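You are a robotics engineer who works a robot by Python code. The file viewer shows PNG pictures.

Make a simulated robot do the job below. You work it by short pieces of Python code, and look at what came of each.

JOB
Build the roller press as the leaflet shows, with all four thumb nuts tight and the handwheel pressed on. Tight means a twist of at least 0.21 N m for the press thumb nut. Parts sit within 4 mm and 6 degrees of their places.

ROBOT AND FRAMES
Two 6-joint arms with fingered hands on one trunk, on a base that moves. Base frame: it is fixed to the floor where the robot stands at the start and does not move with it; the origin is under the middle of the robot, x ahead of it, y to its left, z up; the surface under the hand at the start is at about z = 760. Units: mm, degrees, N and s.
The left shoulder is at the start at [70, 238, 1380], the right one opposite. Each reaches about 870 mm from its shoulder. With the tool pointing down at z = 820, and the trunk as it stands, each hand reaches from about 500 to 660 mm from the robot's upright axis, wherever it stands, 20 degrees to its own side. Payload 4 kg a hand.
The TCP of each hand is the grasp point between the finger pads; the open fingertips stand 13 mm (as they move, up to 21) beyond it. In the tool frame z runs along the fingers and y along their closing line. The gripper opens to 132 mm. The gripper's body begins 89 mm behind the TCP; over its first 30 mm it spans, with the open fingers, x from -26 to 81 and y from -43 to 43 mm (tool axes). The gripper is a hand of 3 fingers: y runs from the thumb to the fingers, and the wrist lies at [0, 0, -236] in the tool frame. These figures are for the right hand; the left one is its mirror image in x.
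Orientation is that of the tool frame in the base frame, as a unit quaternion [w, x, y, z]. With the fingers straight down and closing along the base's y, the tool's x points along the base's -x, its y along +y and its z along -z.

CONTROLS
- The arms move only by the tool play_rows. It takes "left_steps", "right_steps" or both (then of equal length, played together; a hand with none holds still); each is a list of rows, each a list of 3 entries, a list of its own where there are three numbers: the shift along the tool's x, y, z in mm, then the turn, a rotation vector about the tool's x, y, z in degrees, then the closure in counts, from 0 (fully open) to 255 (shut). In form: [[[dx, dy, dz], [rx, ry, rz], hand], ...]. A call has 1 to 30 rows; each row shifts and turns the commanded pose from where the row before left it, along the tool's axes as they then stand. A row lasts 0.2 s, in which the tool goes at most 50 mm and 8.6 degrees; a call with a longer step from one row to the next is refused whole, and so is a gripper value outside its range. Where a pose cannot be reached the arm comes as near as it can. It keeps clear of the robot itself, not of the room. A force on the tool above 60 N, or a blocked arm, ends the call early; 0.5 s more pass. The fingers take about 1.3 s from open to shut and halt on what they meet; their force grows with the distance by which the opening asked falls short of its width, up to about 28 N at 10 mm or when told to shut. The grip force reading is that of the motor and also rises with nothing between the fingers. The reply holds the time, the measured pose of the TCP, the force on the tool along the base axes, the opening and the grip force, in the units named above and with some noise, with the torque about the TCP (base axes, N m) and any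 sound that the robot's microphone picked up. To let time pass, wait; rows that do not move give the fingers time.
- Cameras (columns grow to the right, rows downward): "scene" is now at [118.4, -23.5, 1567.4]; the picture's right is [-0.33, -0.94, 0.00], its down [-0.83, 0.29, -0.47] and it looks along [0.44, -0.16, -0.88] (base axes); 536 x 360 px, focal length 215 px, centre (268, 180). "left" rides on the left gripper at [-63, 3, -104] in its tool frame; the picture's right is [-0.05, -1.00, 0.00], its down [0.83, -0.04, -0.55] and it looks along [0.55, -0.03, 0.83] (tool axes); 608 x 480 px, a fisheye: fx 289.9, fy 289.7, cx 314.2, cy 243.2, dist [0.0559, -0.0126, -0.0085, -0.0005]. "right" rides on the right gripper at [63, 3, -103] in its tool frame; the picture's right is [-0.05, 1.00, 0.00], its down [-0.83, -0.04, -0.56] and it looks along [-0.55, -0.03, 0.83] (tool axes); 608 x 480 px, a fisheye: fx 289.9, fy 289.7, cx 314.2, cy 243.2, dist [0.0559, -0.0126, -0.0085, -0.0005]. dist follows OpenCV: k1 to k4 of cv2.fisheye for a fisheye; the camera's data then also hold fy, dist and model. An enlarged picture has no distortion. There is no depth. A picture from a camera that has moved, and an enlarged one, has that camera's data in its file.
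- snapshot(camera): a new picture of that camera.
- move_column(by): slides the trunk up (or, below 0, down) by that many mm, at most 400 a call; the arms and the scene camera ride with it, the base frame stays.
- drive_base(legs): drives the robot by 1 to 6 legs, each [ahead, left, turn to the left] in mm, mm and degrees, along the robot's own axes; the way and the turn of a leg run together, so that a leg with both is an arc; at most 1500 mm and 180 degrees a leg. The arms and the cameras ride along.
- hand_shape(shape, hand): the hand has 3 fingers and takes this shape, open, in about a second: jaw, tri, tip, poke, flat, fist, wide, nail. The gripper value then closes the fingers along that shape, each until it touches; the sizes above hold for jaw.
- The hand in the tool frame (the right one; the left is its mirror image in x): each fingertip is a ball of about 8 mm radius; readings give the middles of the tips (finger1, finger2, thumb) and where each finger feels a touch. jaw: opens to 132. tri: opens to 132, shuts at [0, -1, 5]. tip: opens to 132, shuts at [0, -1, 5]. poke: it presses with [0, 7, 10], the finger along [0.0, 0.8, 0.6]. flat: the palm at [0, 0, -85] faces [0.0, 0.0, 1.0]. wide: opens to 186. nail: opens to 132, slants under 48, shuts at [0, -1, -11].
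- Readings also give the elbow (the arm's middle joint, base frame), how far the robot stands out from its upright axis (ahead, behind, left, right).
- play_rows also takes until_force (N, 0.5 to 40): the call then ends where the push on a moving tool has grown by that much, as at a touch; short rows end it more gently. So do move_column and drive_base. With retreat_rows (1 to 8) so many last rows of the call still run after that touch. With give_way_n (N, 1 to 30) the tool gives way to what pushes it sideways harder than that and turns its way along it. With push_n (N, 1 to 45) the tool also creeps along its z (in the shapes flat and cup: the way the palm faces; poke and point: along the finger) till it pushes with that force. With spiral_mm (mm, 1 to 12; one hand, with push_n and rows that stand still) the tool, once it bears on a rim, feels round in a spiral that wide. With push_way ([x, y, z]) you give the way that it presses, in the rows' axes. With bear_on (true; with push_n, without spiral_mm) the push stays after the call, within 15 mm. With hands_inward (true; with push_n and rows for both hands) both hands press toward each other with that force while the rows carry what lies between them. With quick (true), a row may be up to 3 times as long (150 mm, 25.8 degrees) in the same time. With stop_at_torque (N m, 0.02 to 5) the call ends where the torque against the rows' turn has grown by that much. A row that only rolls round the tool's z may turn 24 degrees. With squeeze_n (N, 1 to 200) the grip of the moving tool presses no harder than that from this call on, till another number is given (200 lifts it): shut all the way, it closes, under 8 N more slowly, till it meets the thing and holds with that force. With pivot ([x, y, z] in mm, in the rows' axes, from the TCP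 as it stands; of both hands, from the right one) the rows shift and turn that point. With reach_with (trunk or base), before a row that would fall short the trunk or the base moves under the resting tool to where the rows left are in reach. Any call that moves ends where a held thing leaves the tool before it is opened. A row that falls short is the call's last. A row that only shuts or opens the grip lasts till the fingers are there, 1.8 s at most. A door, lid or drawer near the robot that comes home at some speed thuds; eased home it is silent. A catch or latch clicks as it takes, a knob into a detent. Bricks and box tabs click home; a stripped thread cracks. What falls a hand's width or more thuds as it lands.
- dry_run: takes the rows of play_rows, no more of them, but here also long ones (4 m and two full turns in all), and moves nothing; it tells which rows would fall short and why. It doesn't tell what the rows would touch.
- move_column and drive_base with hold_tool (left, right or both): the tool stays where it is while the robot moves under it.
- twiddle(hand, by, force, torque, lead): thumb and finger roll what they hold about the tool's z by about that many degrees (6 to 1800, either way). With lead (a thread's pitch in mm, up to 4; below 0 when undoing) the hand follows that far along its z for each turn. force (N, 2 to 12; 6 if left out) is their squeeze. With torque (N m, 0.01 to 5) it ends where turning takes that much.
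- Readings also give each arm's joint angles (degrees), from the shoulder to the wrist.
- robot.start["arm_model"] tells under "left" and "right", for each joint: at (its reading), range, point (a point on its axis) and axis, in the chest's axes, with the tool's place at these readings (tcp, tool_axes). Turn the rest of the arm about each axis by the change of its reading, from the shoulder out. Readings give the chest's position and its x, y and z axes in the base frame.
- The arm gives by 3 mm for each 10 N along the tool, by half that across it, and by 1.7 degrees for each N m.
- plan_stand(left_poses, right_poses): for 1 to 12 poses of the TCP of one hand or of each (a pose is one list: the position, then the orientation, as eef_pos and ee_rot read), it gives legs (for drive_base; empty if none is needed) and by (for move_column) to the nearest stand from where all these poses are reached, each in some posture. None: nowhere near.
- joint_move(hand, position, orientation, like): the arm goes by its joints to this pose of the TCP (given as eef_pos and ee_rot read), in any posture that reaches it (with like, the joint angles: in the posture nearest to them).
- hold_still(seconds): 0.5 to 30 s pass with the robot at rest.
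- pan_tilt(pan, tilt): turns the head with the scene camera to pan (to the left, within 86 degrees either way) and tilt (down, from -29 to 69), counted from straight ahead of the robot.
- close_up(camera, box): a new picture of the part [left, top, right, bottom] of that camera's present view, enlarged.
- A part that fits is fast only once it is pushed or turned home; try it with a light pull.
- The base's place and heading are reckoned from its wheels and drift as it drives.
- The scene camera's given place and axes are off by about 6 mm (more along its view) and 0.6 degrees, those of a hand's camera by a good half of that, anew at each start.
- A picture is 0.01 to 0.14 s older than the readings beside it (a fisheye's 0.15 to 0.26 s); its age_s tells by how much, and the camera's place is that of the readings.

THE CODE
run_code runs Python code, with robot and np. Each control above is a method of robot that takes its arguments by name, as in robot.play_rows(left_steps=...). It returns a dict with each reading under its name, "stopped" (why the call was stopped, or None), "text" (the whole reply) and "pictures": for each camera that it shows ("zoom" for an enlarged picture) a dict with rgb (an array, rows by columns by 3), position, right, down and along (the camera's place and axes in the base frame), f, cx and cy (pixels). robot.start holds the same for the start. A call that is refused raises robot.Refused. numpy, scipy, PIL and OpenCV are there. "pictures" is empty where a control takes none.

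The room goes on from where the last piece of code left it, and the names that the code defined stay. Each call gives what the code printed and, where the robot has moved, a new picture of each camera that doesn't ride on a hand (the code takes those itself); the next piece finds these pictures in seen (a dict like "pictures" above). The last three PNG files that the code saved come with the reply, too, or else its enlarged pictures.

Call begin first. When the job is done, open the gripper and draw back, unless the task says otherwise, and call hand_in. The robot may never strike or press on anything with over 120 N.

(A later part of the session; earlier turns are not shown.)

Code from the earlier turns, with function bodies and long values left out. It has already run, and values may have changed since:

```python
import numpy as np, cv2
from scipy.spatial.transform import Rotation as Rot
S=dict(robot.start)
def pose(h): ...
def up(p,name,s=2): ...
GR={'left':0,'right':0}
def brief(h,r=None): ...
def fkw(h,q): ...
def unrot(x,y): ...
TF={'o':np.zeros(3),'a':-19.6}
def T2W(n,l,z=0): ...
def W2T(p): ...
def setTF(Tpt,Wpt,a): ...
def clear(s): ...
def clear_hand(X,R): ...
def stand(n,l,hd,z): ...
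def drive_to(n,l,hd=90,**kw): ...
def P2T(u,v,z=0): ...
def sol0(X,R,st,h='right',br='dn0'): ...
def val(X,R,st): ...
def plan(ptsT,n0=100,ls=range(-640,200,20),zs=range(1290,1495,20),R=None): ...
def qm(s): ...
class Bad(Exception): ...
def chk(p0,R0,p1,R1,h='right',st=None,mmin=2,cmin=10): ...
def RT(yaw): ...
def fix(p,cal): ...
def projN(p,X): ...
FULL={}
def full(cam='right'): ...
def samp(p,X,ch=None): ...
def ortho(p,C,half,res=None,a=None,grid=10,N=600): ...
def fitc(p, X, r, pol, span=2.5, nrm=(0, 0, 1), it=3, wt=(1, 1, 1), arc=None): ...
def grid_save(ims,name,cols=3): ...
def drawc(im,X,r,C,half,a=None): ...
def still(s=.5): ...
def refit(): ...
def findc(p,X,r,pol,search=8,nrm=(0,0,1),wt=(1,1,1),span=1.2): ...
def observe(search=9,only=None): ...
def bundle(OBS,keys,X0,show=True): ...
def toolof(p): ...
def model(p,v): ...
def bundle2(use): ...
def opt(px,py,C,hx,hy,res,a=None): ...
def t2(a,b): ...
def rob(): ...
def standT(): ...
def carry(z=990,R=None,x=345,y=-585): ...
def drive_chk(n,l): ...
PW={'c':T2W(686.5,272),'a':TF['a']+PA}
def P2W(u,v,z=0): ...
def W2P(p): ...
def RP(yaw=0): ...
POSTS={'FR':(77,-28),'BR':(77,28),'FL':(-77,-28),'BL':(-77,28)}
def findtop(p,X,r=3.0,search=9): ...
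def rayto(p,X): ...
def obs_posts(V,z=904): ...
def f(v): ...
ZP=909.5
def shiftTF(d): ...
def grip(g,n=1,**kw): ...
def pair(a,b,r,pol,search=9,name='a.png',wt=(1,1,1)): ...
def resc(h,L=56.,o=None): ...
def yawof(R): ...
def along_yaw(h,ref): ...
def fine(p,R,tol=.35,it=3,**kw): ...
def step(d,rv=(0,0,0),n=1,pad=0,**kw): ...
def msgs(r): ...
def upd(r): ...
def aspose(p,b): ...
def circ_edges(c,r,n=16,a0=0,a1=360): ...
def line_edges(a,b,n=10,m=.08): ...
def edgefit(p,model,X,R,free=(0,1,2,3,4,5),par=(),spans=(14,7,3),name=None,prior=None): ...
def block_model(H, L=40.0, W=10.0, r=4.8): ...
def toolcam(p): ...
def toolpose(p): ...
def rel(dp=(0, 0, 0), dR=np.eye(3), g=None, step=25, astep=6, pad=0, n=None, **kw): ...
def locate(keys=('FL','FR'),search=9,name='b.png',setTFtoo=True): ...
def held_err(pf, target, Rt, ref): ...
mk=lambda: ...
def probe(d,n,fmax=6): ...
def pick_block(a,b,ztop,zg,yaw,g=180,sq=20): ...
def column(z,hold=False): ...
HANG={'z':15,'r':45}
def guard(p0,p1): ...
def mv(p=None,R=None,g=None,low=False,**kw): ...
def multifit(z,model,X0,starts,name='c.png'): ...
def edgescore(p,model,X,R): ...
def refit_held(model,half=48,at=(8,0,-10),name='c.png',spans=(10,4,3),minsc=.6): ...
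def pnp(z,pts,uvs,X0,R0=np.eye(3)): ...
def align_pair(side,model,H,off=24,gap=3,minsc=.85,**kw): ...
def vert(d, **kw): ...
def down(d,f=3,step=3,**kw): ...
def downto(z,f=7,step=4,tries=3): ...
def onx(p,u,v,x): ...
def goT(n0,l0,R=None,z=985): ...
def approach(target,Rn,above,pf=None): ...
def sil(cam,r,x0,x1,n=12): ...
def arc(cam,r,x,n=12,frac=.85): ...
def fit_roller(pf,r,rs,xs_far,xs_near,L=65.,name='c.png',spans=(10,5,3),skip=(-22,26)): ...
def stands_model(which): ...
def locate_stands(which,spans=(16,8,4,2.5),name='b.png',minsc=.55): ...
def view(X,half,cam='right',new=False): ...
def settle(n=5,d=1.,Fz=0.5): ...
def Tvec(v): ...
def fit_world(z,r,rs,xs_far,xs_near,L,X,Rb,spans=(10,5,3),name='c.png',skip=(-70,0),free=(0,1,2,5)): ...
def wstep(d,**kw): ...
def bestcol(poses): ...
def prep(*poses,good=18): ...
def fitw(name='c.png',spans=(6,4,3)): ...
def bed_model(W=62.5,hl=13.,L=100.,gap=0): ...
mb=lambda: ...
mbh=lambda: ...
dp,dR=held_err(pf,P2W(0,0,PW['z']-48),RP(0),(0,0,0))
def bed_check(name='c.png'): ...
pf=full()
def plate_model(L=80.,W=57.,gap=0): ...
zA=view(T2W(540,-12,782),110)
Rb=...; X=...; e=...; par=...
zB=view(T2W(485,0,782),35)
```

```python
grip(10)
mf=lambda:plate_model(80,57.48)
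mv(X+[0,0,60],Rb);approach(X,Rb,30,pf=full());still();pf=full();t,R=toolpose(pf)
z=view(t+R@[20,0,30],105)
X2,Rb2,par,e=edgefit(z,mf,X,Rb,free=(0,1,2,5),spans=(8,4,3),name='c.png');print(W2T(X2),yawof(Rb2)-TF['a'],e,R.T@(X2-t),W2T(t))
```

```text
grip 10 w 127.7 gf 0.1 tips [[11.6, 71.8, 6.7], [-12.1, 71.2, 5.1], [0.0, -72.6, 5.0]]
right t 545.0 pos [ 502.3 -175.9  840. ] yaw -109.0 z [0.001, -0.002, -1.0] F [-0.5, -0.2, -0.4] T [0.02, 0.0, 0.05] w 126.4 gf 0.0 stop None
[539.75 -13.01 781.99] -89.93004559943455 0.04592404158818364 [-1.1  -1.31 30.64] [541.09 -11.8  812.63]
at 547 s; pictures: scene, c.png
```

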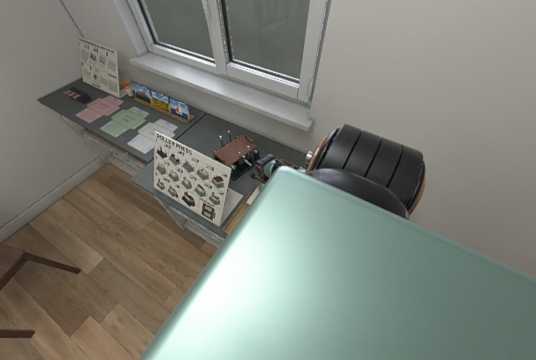

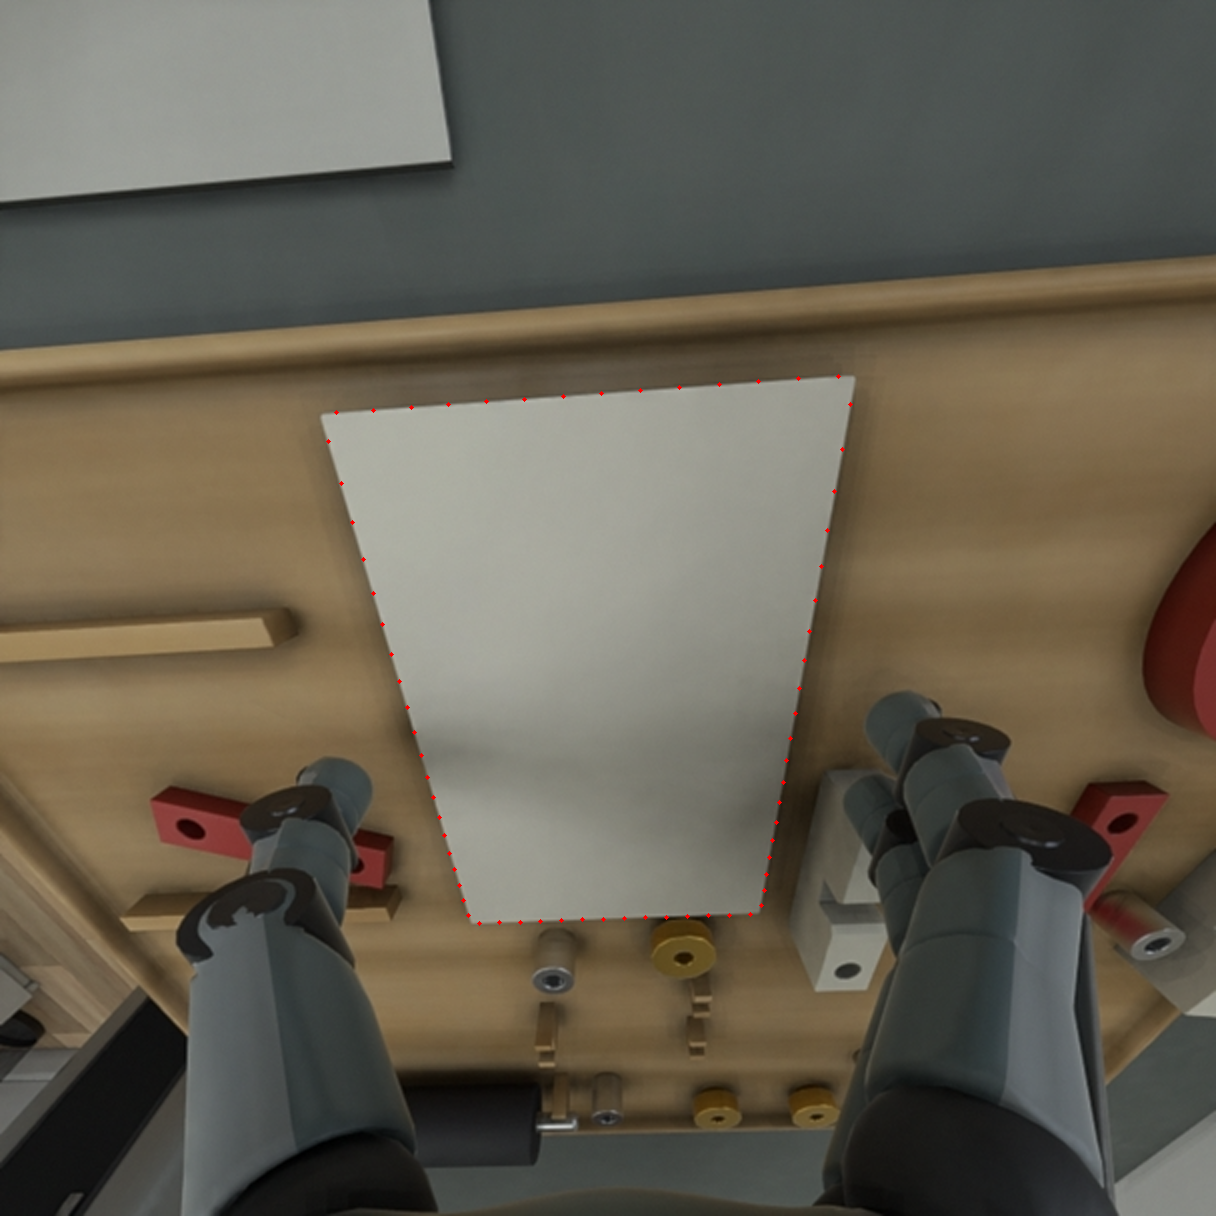

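```python
approach(X2+Tvec((0,1,0)),Rb2,20);down(15.8,3,3)
if S['stopped']: print(S.get('right_touch'));raise Bad('touch')
grip(255,squeeze_n=8);still();print(S.get('right_touch'));brief('right')
vert(-10,step=3);still();print(S['right_mean force'],S.get('right_touch'),S['right_width'])
vert(-35,step=7);still()
mfh=lambda:plate_model(80,57.48,gap=22)
HELD=dict(X=np.array([-1,-.5,4.2]),R=np.eye(3));full();refit_held(mfh,half=100,at=(20,0,0),spans=(12,6,3),minsc=.5)
```

```text
right t 549.5 pos [ 499.2 -174.1  784.5] yaw -109.4 z [0.007, 0.005, -1.0] F [-0.5, -0.1, -0.2] T [-0.01, 0.04, -0.01] w 126.4 gf 0.0 stop None
grip 255 w 109.9 gf 8.3 tips [[12.1, 61.8, 5.5], [-11.9, 62.5, 5.1], [-0.3, -65.6, 4.5]]
[[12.1, 55.5, 6.0], [-11.7, 55.2, 4.7], [-0.2, -60.5, 3.4]]
right t 551.5 pos [ 499.2 -174.1  784.6] yaw -109.4 z [0.005, 0.003, -1.0] F [-0.4, 0.0, 0.5] T [0.01, 0.01, 0.04] w 109.3 gf 7.4 stop None
[0.31, 0.36, -0.49] [[12.5, 55.2, 4.6], [-12.2, 54.8, 5.7], [0.0, -60.3, 4.9]] 109.2
  held [-1.29 -1.32  4.13] [ 0.01 -0.48 -0.06] 0.01 score 1.00
at 555 s; pictures: scene, c.png
```

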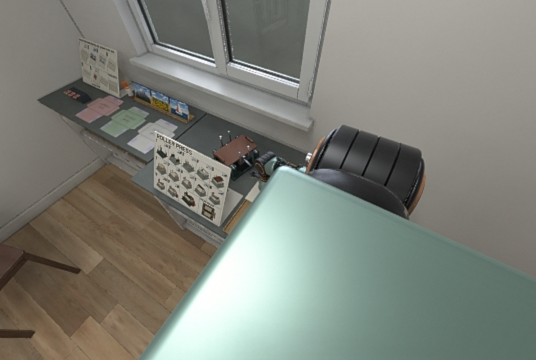

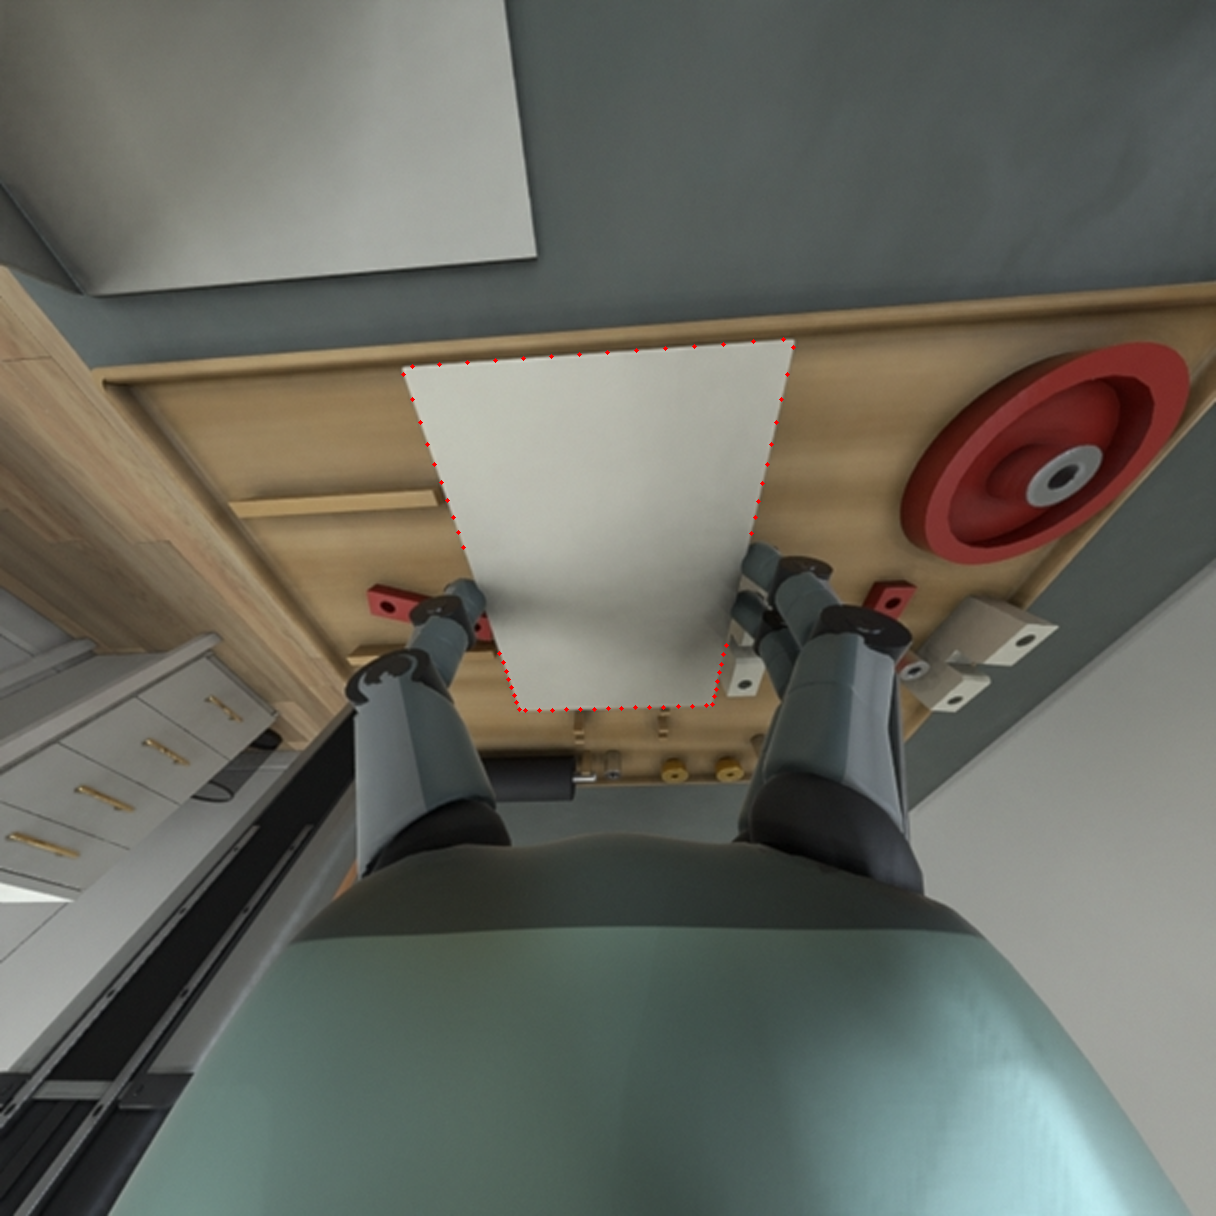

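```python
HANG.update(z=15,r=100)
mv(T2W(590,-60,930),RT(-90),step=20)
goT(92,-120,RP(0))
mv(P2W(55,0,945),RP(0),step=20);prep((P2W(0,0,945),RP(0)),(P2W(0,0,862),RP(0)));still()
pf=locate(('FL','BL'));refit_held(mfh,half=100,at=(20,0,0),spans=(8,4,3),minsc=.7,name=None)
dp,dR=held_err(pf,P2W(0,0,924),RP(0),(0,0,0));rel(dp,dR,step=15);still()
pf=locate(('FL','FR'),search=5);refit_held(mfh,half=100,at=(20,0,0),spans=(4,3),minsc=.7,name=None)
dp,dR=held_err(pf,P2W(0,0,918),RP(0),(0,0,0));rel(dp,dR)
down(48,3,5);still()
pf=locate(('FL','FR'),search=5);refit_held(mfh,half=100,at=(20,0,0),spans=(4,3),minsc=.7)
dp,dR=held_err(pf,P2W(0,0,PW['z']-44),RP(0),(0,0,0))
```

```text
right t 556.9 pos [ 532.1 -235.5  930.1] yaw -108.8 z [0.0, 0.003, -1.0] F [-0.7, -0.1, 0.0] T [0.03, 0.03, 0.03] w 109.2 gf 7.2 stop None
right t 559.6 pos [ 572.5 -210.6  986.5] yaw -34.5 z [-0.01, -0.005, -1.0] F [-0.1, -0.3, -1.0] T [-0.02, 0.01, 0.01] w 109.2 gf 8.5 stop None
stand [  87.08 -126.85] 89.9 t 562.0 None
right t 563.4 pos [698.6  -6.9 945.9] yaw -34.4 z [-0.001, -0.002, -1.0] F [0.1, -0.8, -0.2] T [0.0, 0.0, 0.02] w 109.2 gf 7.6 stop None
  trunk (np.float64(26.125358574132644), 1460) now 16
  press moved by [-1.09  3.51] yaw -0.55 post top z 907.9
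  held [-1.46 -1.44  4.21] [-0.03  0.5  -0.01] 0.0 score 1.00
  step [-2.73 60.37 18.41] turn [-0.07 -0.4   0.49]
  press moved by [ 0.21 -0.99] yaw 0.33 post top z 908.8
  held [-1.55 -1.49  4.24] [-0.11  0.54  0.  ] 0.01 score 1.00
  step [ 0.09 -0.02  5.78] turn [ 0.13 -0.35 -0.4 ]
right t 569.9 pos [733.4  42.7 873.4] yaw -34.6 z [0.01, -0.009, -1.0] F [0.3, 0.3, -0.7] T [0.01, 0.01, -0.03] w 109.2 gf 9.0 stop None
  press moved by [0.47 0.93] yaw 0.02 post top z 909.0
  held [-1.56 -1.34  4.17] [ 0.18  0.58 -0.04] 0.02 score 1.00
  step [-0.88 -0.64  5.1 ] turn [-0.32  0.26  0.06]
at 570 s; pictures: scene, b.png, c.png
```

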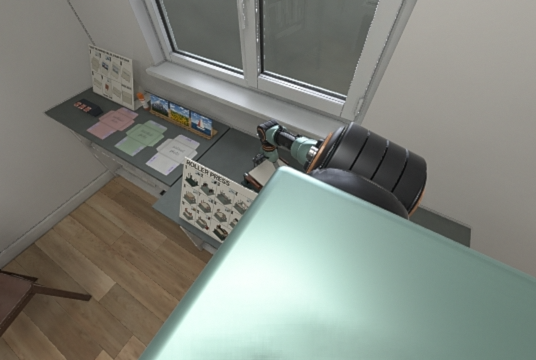

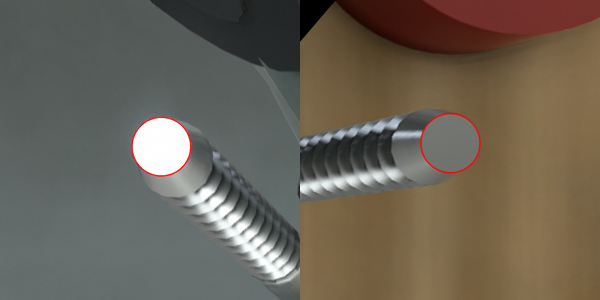

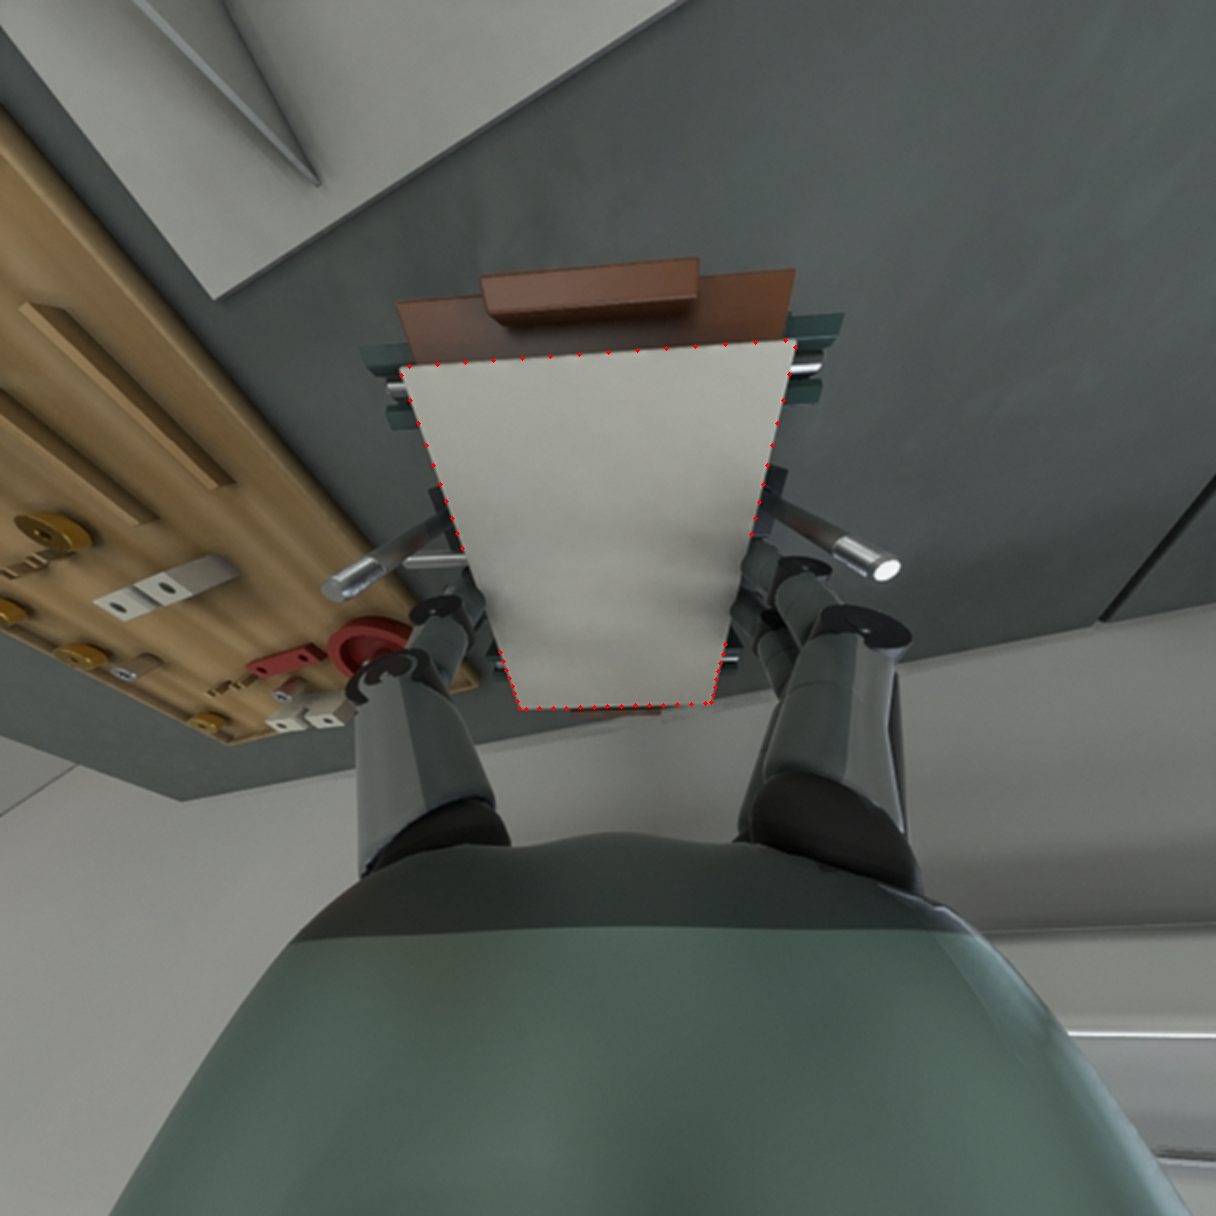

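```python
rel(dp,dR);down(5.7,1.8,1.5)
grip(255,n=3,squeeze_n=1.5);grip(15,n=3,squeeze_n=20);still(1);print(S.get('right_touch'))
vert(-15,step=3,until_force=3);vert(-55,step=10,until_force=4);HANG.update(z=15,r=45);still()
def bed_check(name='c.png',gap=0):
    pf=locate(('FL','FR'),search=5,name='b.png');z=view(P2W(0,-20,849),125)
    X,Rb,par,e=edgefit(z,mbh,P2W(0,0,849),RP(0),free=(0,1,5),spans=(8,4,3));print('bed',W2P(X),'yaw %.2f'%(yawof(Rb)-PW['a']),round(e,2),edgescore(z,mbh,X,Rb))
    m=lambda:plate_model(80,57.48,gap)
    X,Rb,par,e=edgefit(z,m,P2W(0,0,852.5),RP(0),free=(0,1,2,5),spans=(8,4,3),name=name);print('felt',W2P(X),'yaw %.2f'%(yawof(Rb)-PW['a']),round(e,2),edgescore(z,m,X,Rb))
bed_check()
```

```text
right t 572.3 pos [735.4  40.6 863.6] yaw -34.5 z [0.008, -0.0, -1.0] F [-0.5, 0.3, 0.0] T [-0.02, 0.01, -0.02] w 108.8 gf 8.5 stop None
grip 255 w 108.8 gf 2.3 tips [[12.4, 61.9, 5.0], [-11.6, 61.3, 4.5], [-0.5, -68.0, 4.3]]
grip 15 w 122.6 gf 0.0 tips [[11.6, 70.3, 5.2], [-12.0, 70.1, 5.2], [0.1, -70.4, 3.5]]
None
  press moved by [0.88 1.01] yaw 0.00 post top z 909.5
bed [ -0.81   0.32 849.  ] yaw 0.34 0.52 1.0
felt [  0.29   0.17 853.06] yaw 0.25 0.04 1.0
at 580 s; pictures: scene, b.png, c.png
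```

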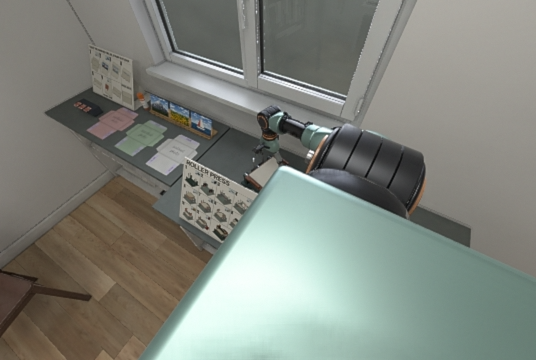

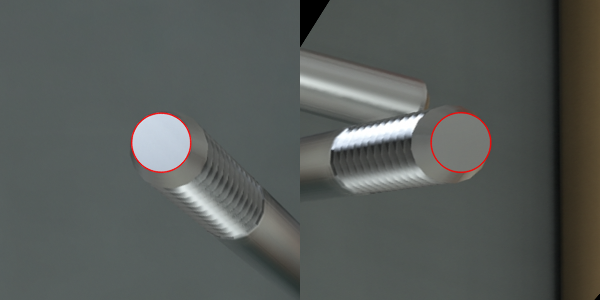

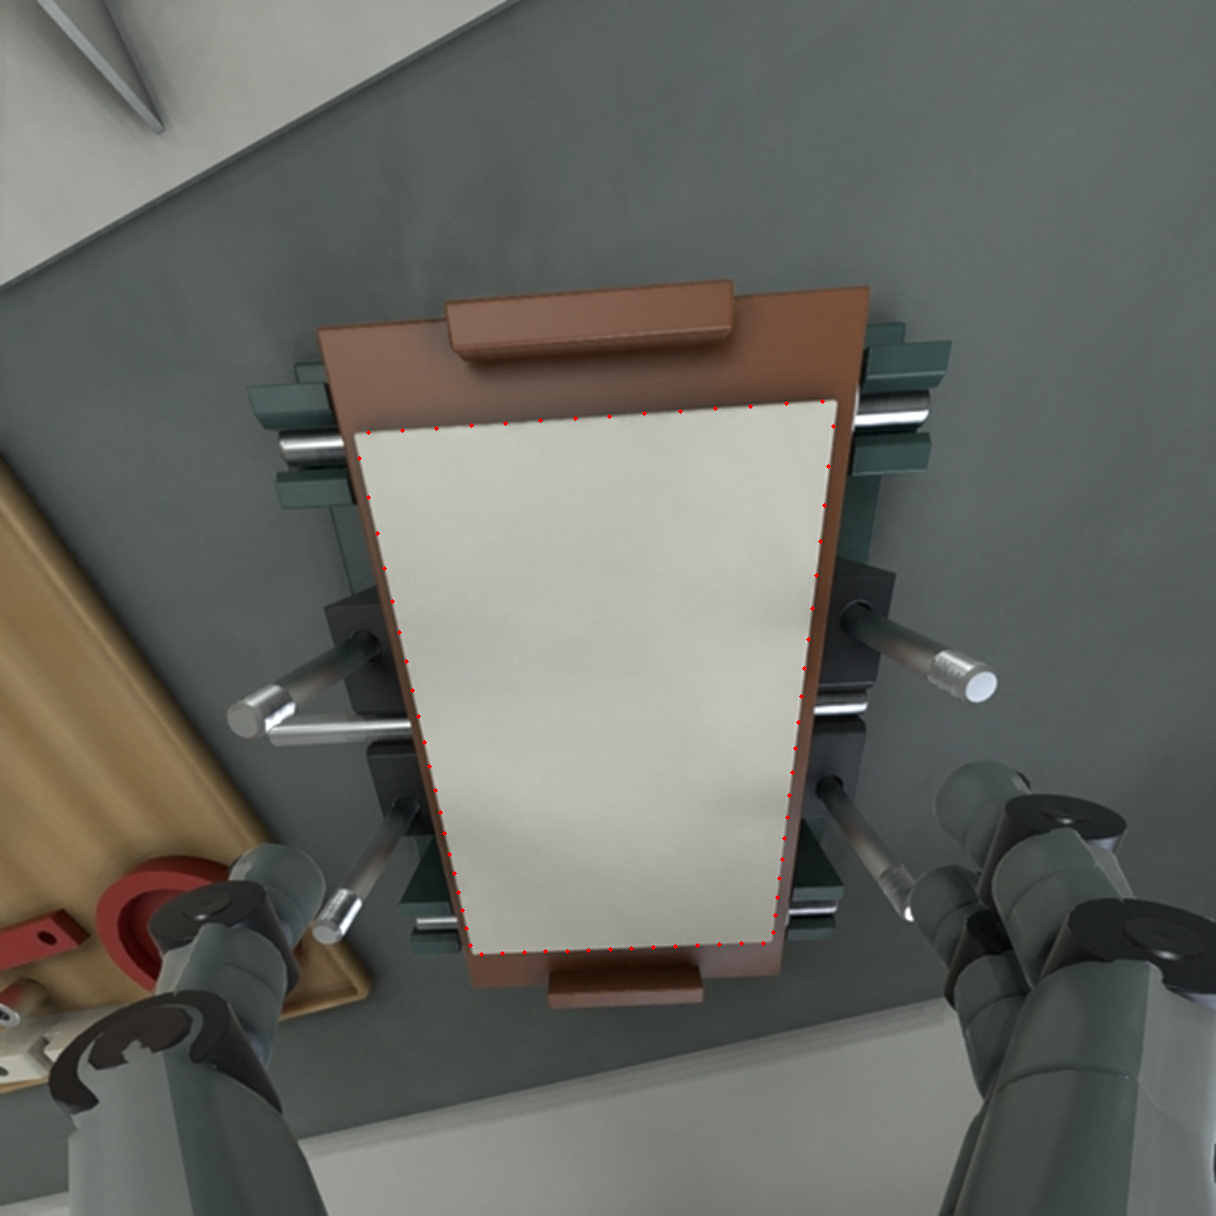

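```python
goT(80,-480,RT(0))
def shape(s): 
    upd(robot.hand_shape(shape=s,hand='right'));GR['right']=0;print(s,S['right_width'],S['right_fingertips'])
ims=[]
for s in('tri','tip','nail'):
    shape(s)
    for g in(150,190,215): grip(g)
    still();ims.append(full()['rgb'])
grid_save(ims,'a.png',2)
```

```text
right t 582.2 pos [733.8  40.2 985.6] yaw -34.5 z [0.011, 0.001, -1.0] F [-1.0, -1.0, 0.0] T [0.03, -0.02, 0.0] w 122.6 gf 0.1 stop None
right t 583.2 pos [702.6  -1.9 985. ] yaw -19.2 z [0.001, -0.004, -1.0] F [-0.1, 0.1, -0.2] T [-0.01, -0.04, -0.01] w 122.6 gf 0.1 stop None
stand [  84.36 -472.56] 89.7 t 585.6 None
tri 129.1 [[12.2, 74.2, 5.1], [-12.4, 74.0, 4.6], [-0.2, -74.9, 3.9]]
grip 150 w 54.5 gf 0.0 tips [[12.0, 35.9, 4.8], [-12.3, 34.0, 4.8], [-0.3, -36.3, 4.0]]
grip 190 w 32.0 gf 0.0 tips [[11.7, 25.0, 5.8], [-12.7, 24.6, 4.8], [0.6, -25.5, 3.7]]
grip 215 w 21.8 gf 0.0 tips [[11.8, 18.1, 5.2], [-12.4, 19.2, 4.8], [0.3, -20.7, 3.7]]
tip 131.9 [[11.6, 71.4, 6.2], [-12.4, 71.8, 6.1], [-0.2, -72.8, 4.5]]
grip 150 w 52.5 gf 0.1 tips [[11.8, 33.7, 4.9], [-11.7, 33.6, 5.4], [0.0, -34.6, 4.5]]
grip 190 w 31.7 gf 0.0 tips [[12.0, 24.3, 4.8], [-12.6, 23.1, 5.3], [-0.3, -24.2, 4.4]]
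grip 215 w 21.2 gf 0.3 tips [[12.0, 18.0, 5.1], [-12.2, 16.9, 5.0], [0.3, -18.5, 2.8]]
nail 131.7 [[11.9, 71.9, 5.8], [-11.7, 72.6, 5.6], [-0.2, -74.0, 5.3]]
grip 150 w 54.9 gf 0.1 tips [[11.6, 35.3, -5.4], [-11.2, 35.4, -6.0], [0.0, -36.3, -6.8]]
grip 190 w 32.7 gf 0.1 tips [[11.8, 25.2, -10.7], [-12.6, 24.9, -11.8], [-1.1, -25.9, -12.3]]
grip 215 w 20.0 gf 0.1 tips [[12.3, 17.7, -11.3], [-12.1, 17.1, -10.8], [-0.4, -18.5, -12.7]]
at 604 s; pictures: scene, a.png
```

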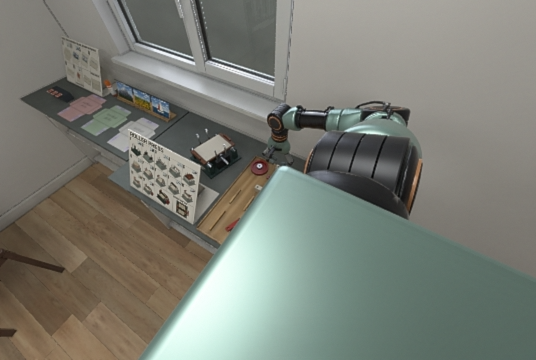

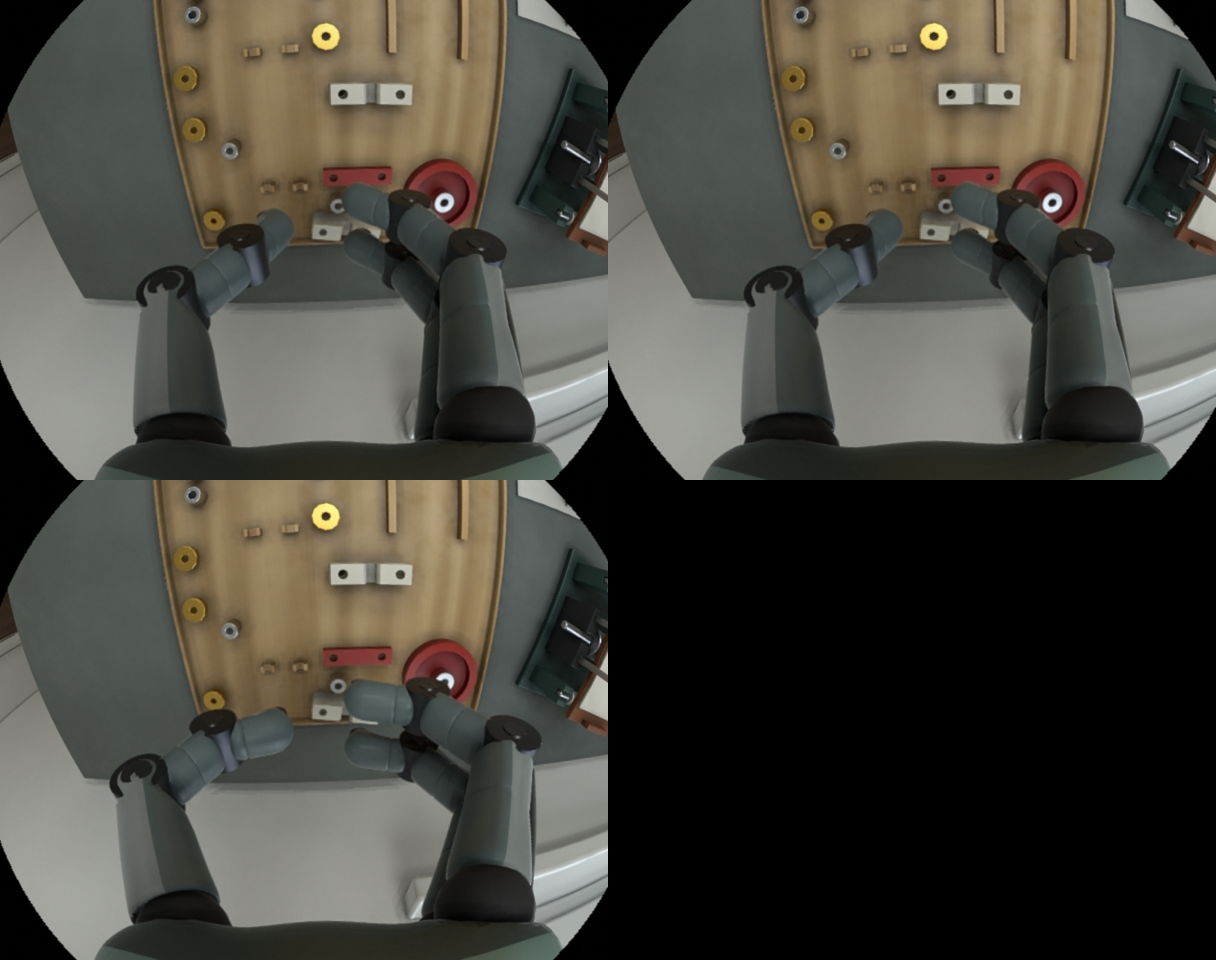

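```python
shape('jaw');grip(185)
def cyl_model(cam,r,ri,H,side=True,bottom=True,top_r=None):
    # origin: middle of the top face, z down
    E=circ_edges((0,0,0),top_r or r,28)+circ_edges((0,0,0),ri,16)
    D=np.hypot(cam[0],cam[1]);a0=np.arctan2(cam[1],cam[0])
    if D>r*1.5:
        da=np.arccos(r/D)
        if side:
            for s in(-1,1): a=a0+s*da;E+=line_edges((r*np.cos(a),r*np.sin(a),0),(r*np.cos(a),r*np.sin(a),H),8)
        if bottom: E+=circ_edges((0,0,H),r,12,np.degrees(a0-da*.8),np.degrees(a0+da*.8))
    return E
SP=[(680.9,-226.9),(510,-121),(526,-245),(754.8,-110.9)]
tg=T2W(*SP[0],787)
mv(tg+[0,0,70],RT(0));prep((tg,RT(0)));still();full();z=view(tg,25)
c,rr,e=findc(z,tg,4.6,1);print(W2T(c),rr,e);c1=c;o1=z['position']
c,rr,e=fitc(z,c,8.8,0,1);print(W2T(c),rr,e)
approach(c1,RT(0),25);still();full();z=view(tg,22)
cam=RT(0).T@(z['position']-c1)
c,rr,e=findc(z,c1,4.6,1);print(W2T(c),rr,e)
X,Rb,par,e=edgefit(z,lambda r,ri,H:cyl_model(cam,r,ri,H),c,RT(0),free=(0,1),par=(9,4.6,21),spans=(14,8,4,3),name='c.png');print(W2T(X),par,e)
```

```text
jaw 124.7 [[12.0, 73.4, 6.9], [-12.2, 72.3, 5.9], [0.7, -71.3, 5.7]]
grip 185 w 35.0 gf 0.1 tips [[11.9, 24.1, 4.5], [-12.3, 24.4, 5.1], [-0.4, -26.0, 3.7]]
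right t 609.6 pos [ 564.8 -423.2  856.2] yaw -19.5 z [0.002, 0.002, -1.0] F [-1.3, 0.4, 0.3] T [-0.01, 0.0, -0.03] w 36.7 gf 0.1 stop None
[ 679.34 -228.34  787.  ] 4.606163675879591 0.0024508867744778297
[ 679.34 -228.36  787.  ] 8.972692706947193 0.02791667075015606
[ 679.75 -228.17  787.  ] 4.627432000212913 0.03556874949222816
[ 679.76 -228.17  787.  ] [ 9.06  4.61 22.74] 0.2560076318123936
at 612 s; pictures: scene, c.png
```

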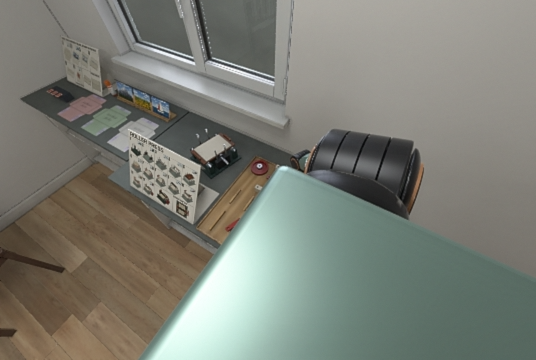

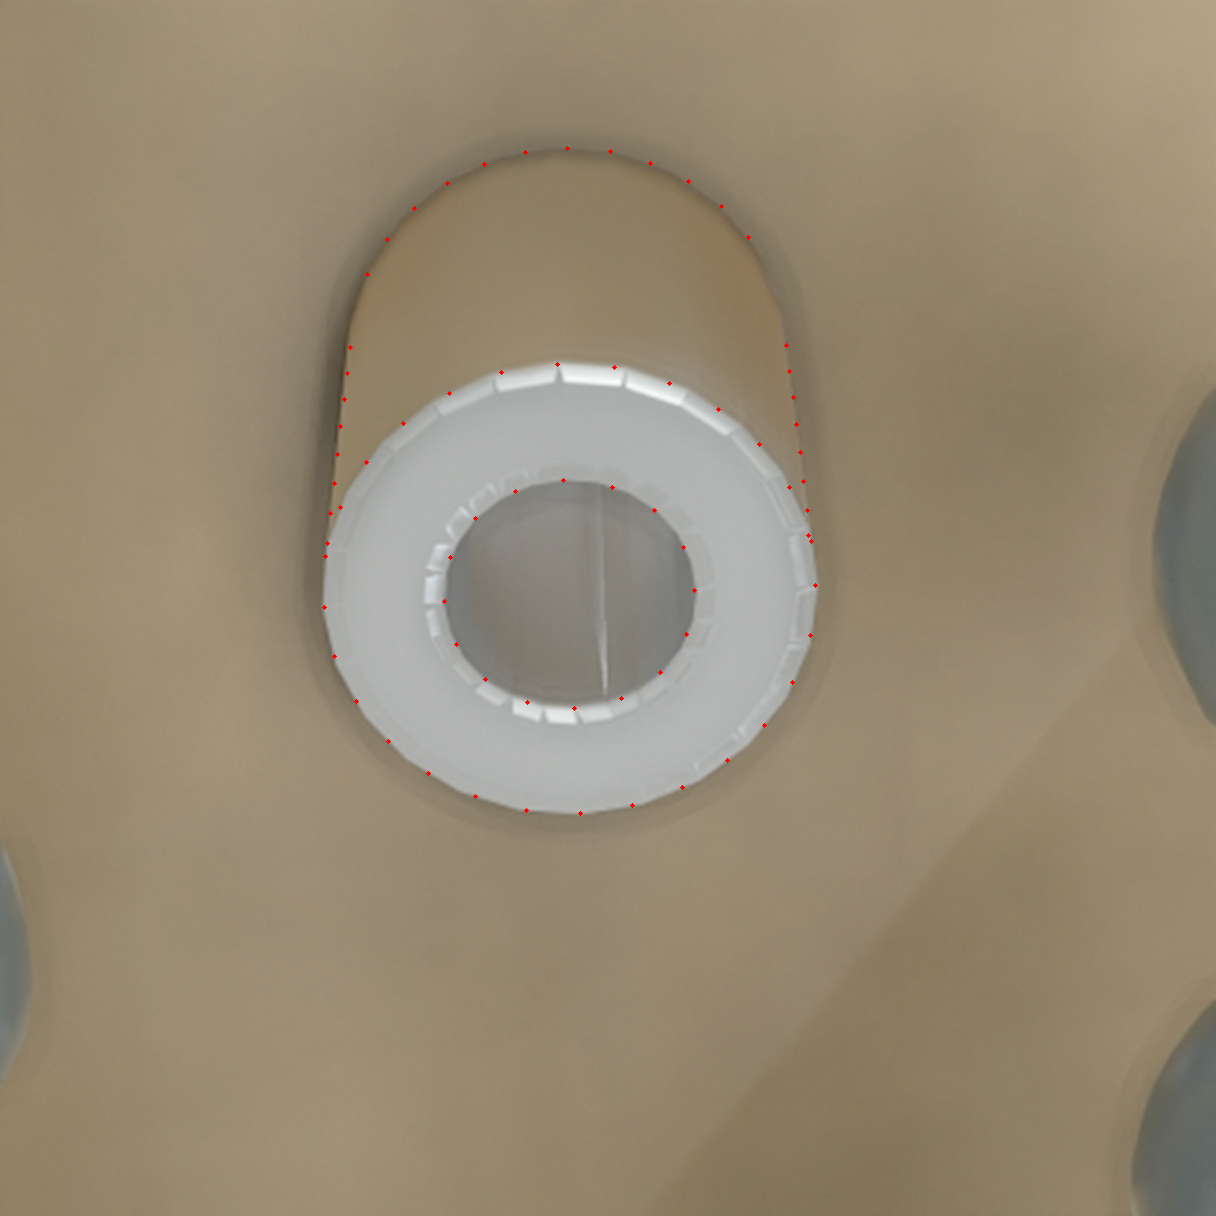

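```python
def fit_cyl(r,ri,H,half=20,name='c.png',spans=(14,8,4,3),free=(0,1,2,3,4),minsc=.6,side=True,prior=None,**kw):
    pf=FULL['right'];t,R=toolpose(pf);z=toolcam(view(t+R@(HELD['X']+[0,0,H*.3]),half));X,Rb=HELD['X'],HELD['R']
    c,rr,e=findc(z,X,ri,1,4,nrm=Rb[:,2])
    if e<.15 and abs(rr-ri)<.4: X=c
    cam=Rb.T@(z['position']-X);m=lambda:cyl_model(cam,r,ri,H,side=side,**kw)
    X,Rb,_,e=edgefit(z,m,X,Rb,free=free,spans=spans,name=name,prior=prior);sc=edgescore(z,m,X,Rb)
    print('  held',X,np.degrees(Rot.from_matrix(Rb).as_rotvec()),round(e,2),'score %.2f'%sc)
    if sc<minsc: raise Bad('cyl fit')
    HELD['X'],HELD['R']=X,Rb
approach(X-RT(0)@[0,2,0],RT(0),18);down(21,3,3)
if S['stopped']: print(S.get('right_touch'));raise Bad('touch')
grip(255,squeeze_n=10);still();print(S.get('right_touch'));brief('right')
vert(-15,step=5);vert(-50);still();full()
HELD=dict(X=np.array([0,2.,-3]),R=np.eye(3));fit_cyl(9,4.6,22.3,side=False)
```

```text
right t 614.8 pos [ 562.2 -429.4  782.1] yaw -19.5 z [0.002, -0.0, -1.0] F [0.2, 0.2, 0.6] T [0.0, 0.01, 0.04] w 36.7 gf 0.1 stop None
grip 255 w 11.7 gf 0.1 tips [[11.8, 15.7, 5.3], [-12.4, 11.2, 4.4], [-0.3, -15.5, 4.2]]
[[9.5, 7.6, 4.6], [-4.6, 4.5, 5.2], [3.2, -7.1, 3.9]]
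right t 616.8 pos [ 562.4 -428.5  783.4] yaw -19.5 z [0.002, -0.0, -1.0] F [-0.9, 0.3, -0.1] T [0.0, 0.02, 0.0] w 8.9 gf 6.6 stop None
  held [ 2.26  4.   -4.98] [ 3.92 -1.63  0.02] 0.26 score 0.91
at 619 s; pictures: scene, c.png
```

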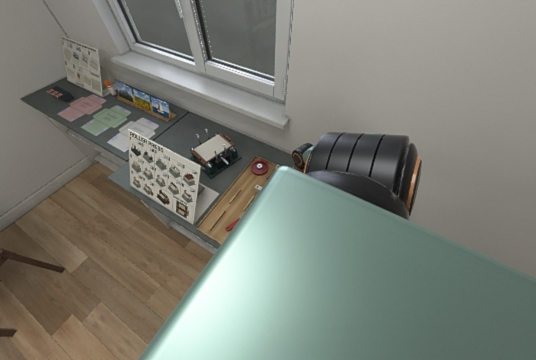

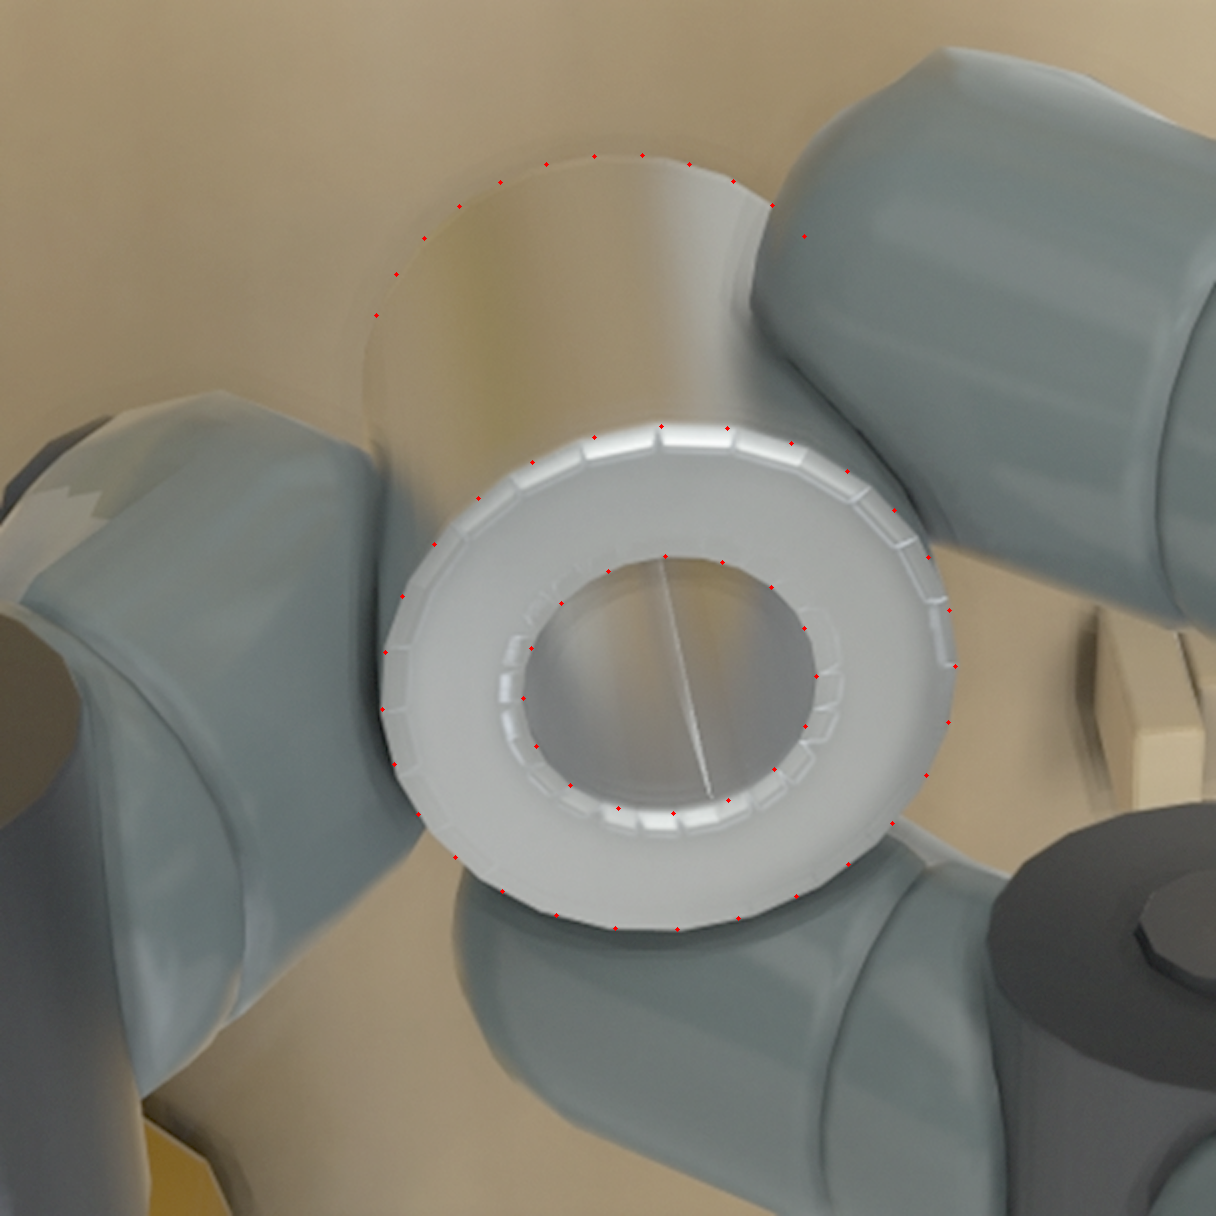

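```python
STAND={'BL':-50,'FL':-20,'BR':-190,'FR':-170}
def align_single(key,H,fit,off=27,gap=3,yaw=0):
    u,v=POSTS[key];pairk=('FL','FR') if v<0 else ('BL','BR');HANG.update(z=max(15,H+HELD['X'][2]+1),r=45)
    Rn=RP(yaw)@HELD['R'].T;tn=lambda X:X-Rn@(HELD['X']+HELD['R']@np.array([0,0,H]))
    a=tn(P2W(u,v+off,ZP+16));b=tn(P2W(u,v,ZP-45))
    p,R=pose('right');mid=np.r_[(p[:2]+a[:2])/2,a[2]]
    if p[2]>a[2]+20: mv(np.r_[p[:2],a[2]+10],Rn)
    prep((a,Rn),(b,Rn));mv(a,Rn);still()
    pf=locate(pairk);fit(name=None)
    dp,dR=held_err(pf,P2W(u,v+off-4,PW['z']+7),RP(yaw),(0,0,H));rel(dp,dR);still()
    pf=locate(pairk,search=4);fit(name='c.png')
    dp,dR=held_err(pf,P2W(u,v,PW['z']+gap),RP(yaw),(0,0,H))
    rel(dp,dR,step=10);still()
fsp=lambda name:fit_cyl(9,4.6,22.3,side=False,name=name,spans=(8,4,3))
goT(95,STAND['BL'],RP(0))
align_single('BL',22.3,fsp)
probe(1.5,8,fmax=2.5)
```

```text
right t 621.6 pos [ 587.2 -332.8  984.7] yaw -34.3 z [0.003, 0.003, -1.0] F [-0.3, 0.6, 0.4] T [-0.02, 0.02, 0.0] w 7.1 gf 9.8 stop None
stand [ 92.05 -56.85] 90.0 t 624.8 None
right t 626.0 pos [731.4  58.7 951.5] yaw -34.3 z [0.015, 0.075, -0.997] F [-0.7, 0.5, -1.0] T [0.02, 0.02, -0.01] w 7.4 gf 10.3 stop None
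  trunk (np.float64(21.32332248284378), 1460) now 8
right t 628.3 pos [822.9  65.9 941.6] yaw -34.9 z [0.011, 0.074, -0.997] F [-0.4, -1.8, -0.4] T [0.01, 0.03, 0.01] w 7.4 gf 9.9 stop None
  press moved by [1.9  1.16] yaw -0.19 post top z 908.7
  held [ 1.39  3.76 -4.16] [3.32 0.27 0.08] 0.6 score 0.80
  step [ 2.15 -2.59  7.69] turn [ 0.49 -2.01 -0.15]
  press moved by [0.63 0.06] yaw -0.04 post top z 909.6
  held [ 0.66  3.39 -3.4 ] [2.23 1.59 0.12] 0.69 score 0.91
  step [23.96 -0.57  3.38] turn [ 1.24 -1.13 -0.03]
z 928.6 F tool [ 0.08 -0.09  0.63] T tool [ 0.02 -0.    0.02]
z 927.0 F tool [ 0.39 -0.22  0.45] T tool [-0.02  0.02  0.02]
z 925.2 F tool [-0.13 -0.17  0.44] T tool [0.01 0.   0.01]
z 925.4 F tool [-0.32 -0.17  0.43] T tool [ 0.03 -0.03 -0.04]
z 922.2 F tool [-0.43  0.29 -0.58] T tool [0.03 0.03 0.04]
z 920.7 F tool [-0.81  1.53  0.31] T tool [-0.03 -0.01 -0.01]
z 919.5 F tool [-0.85  0.18  0.03] T tool [-0.01 -0.03  0.03]
z 918.2 F tool [-1.38  0.92  0.25] T tool [-0.    0.03  0.01]
at 639 s; pictures: scene, b.png, c.png
```

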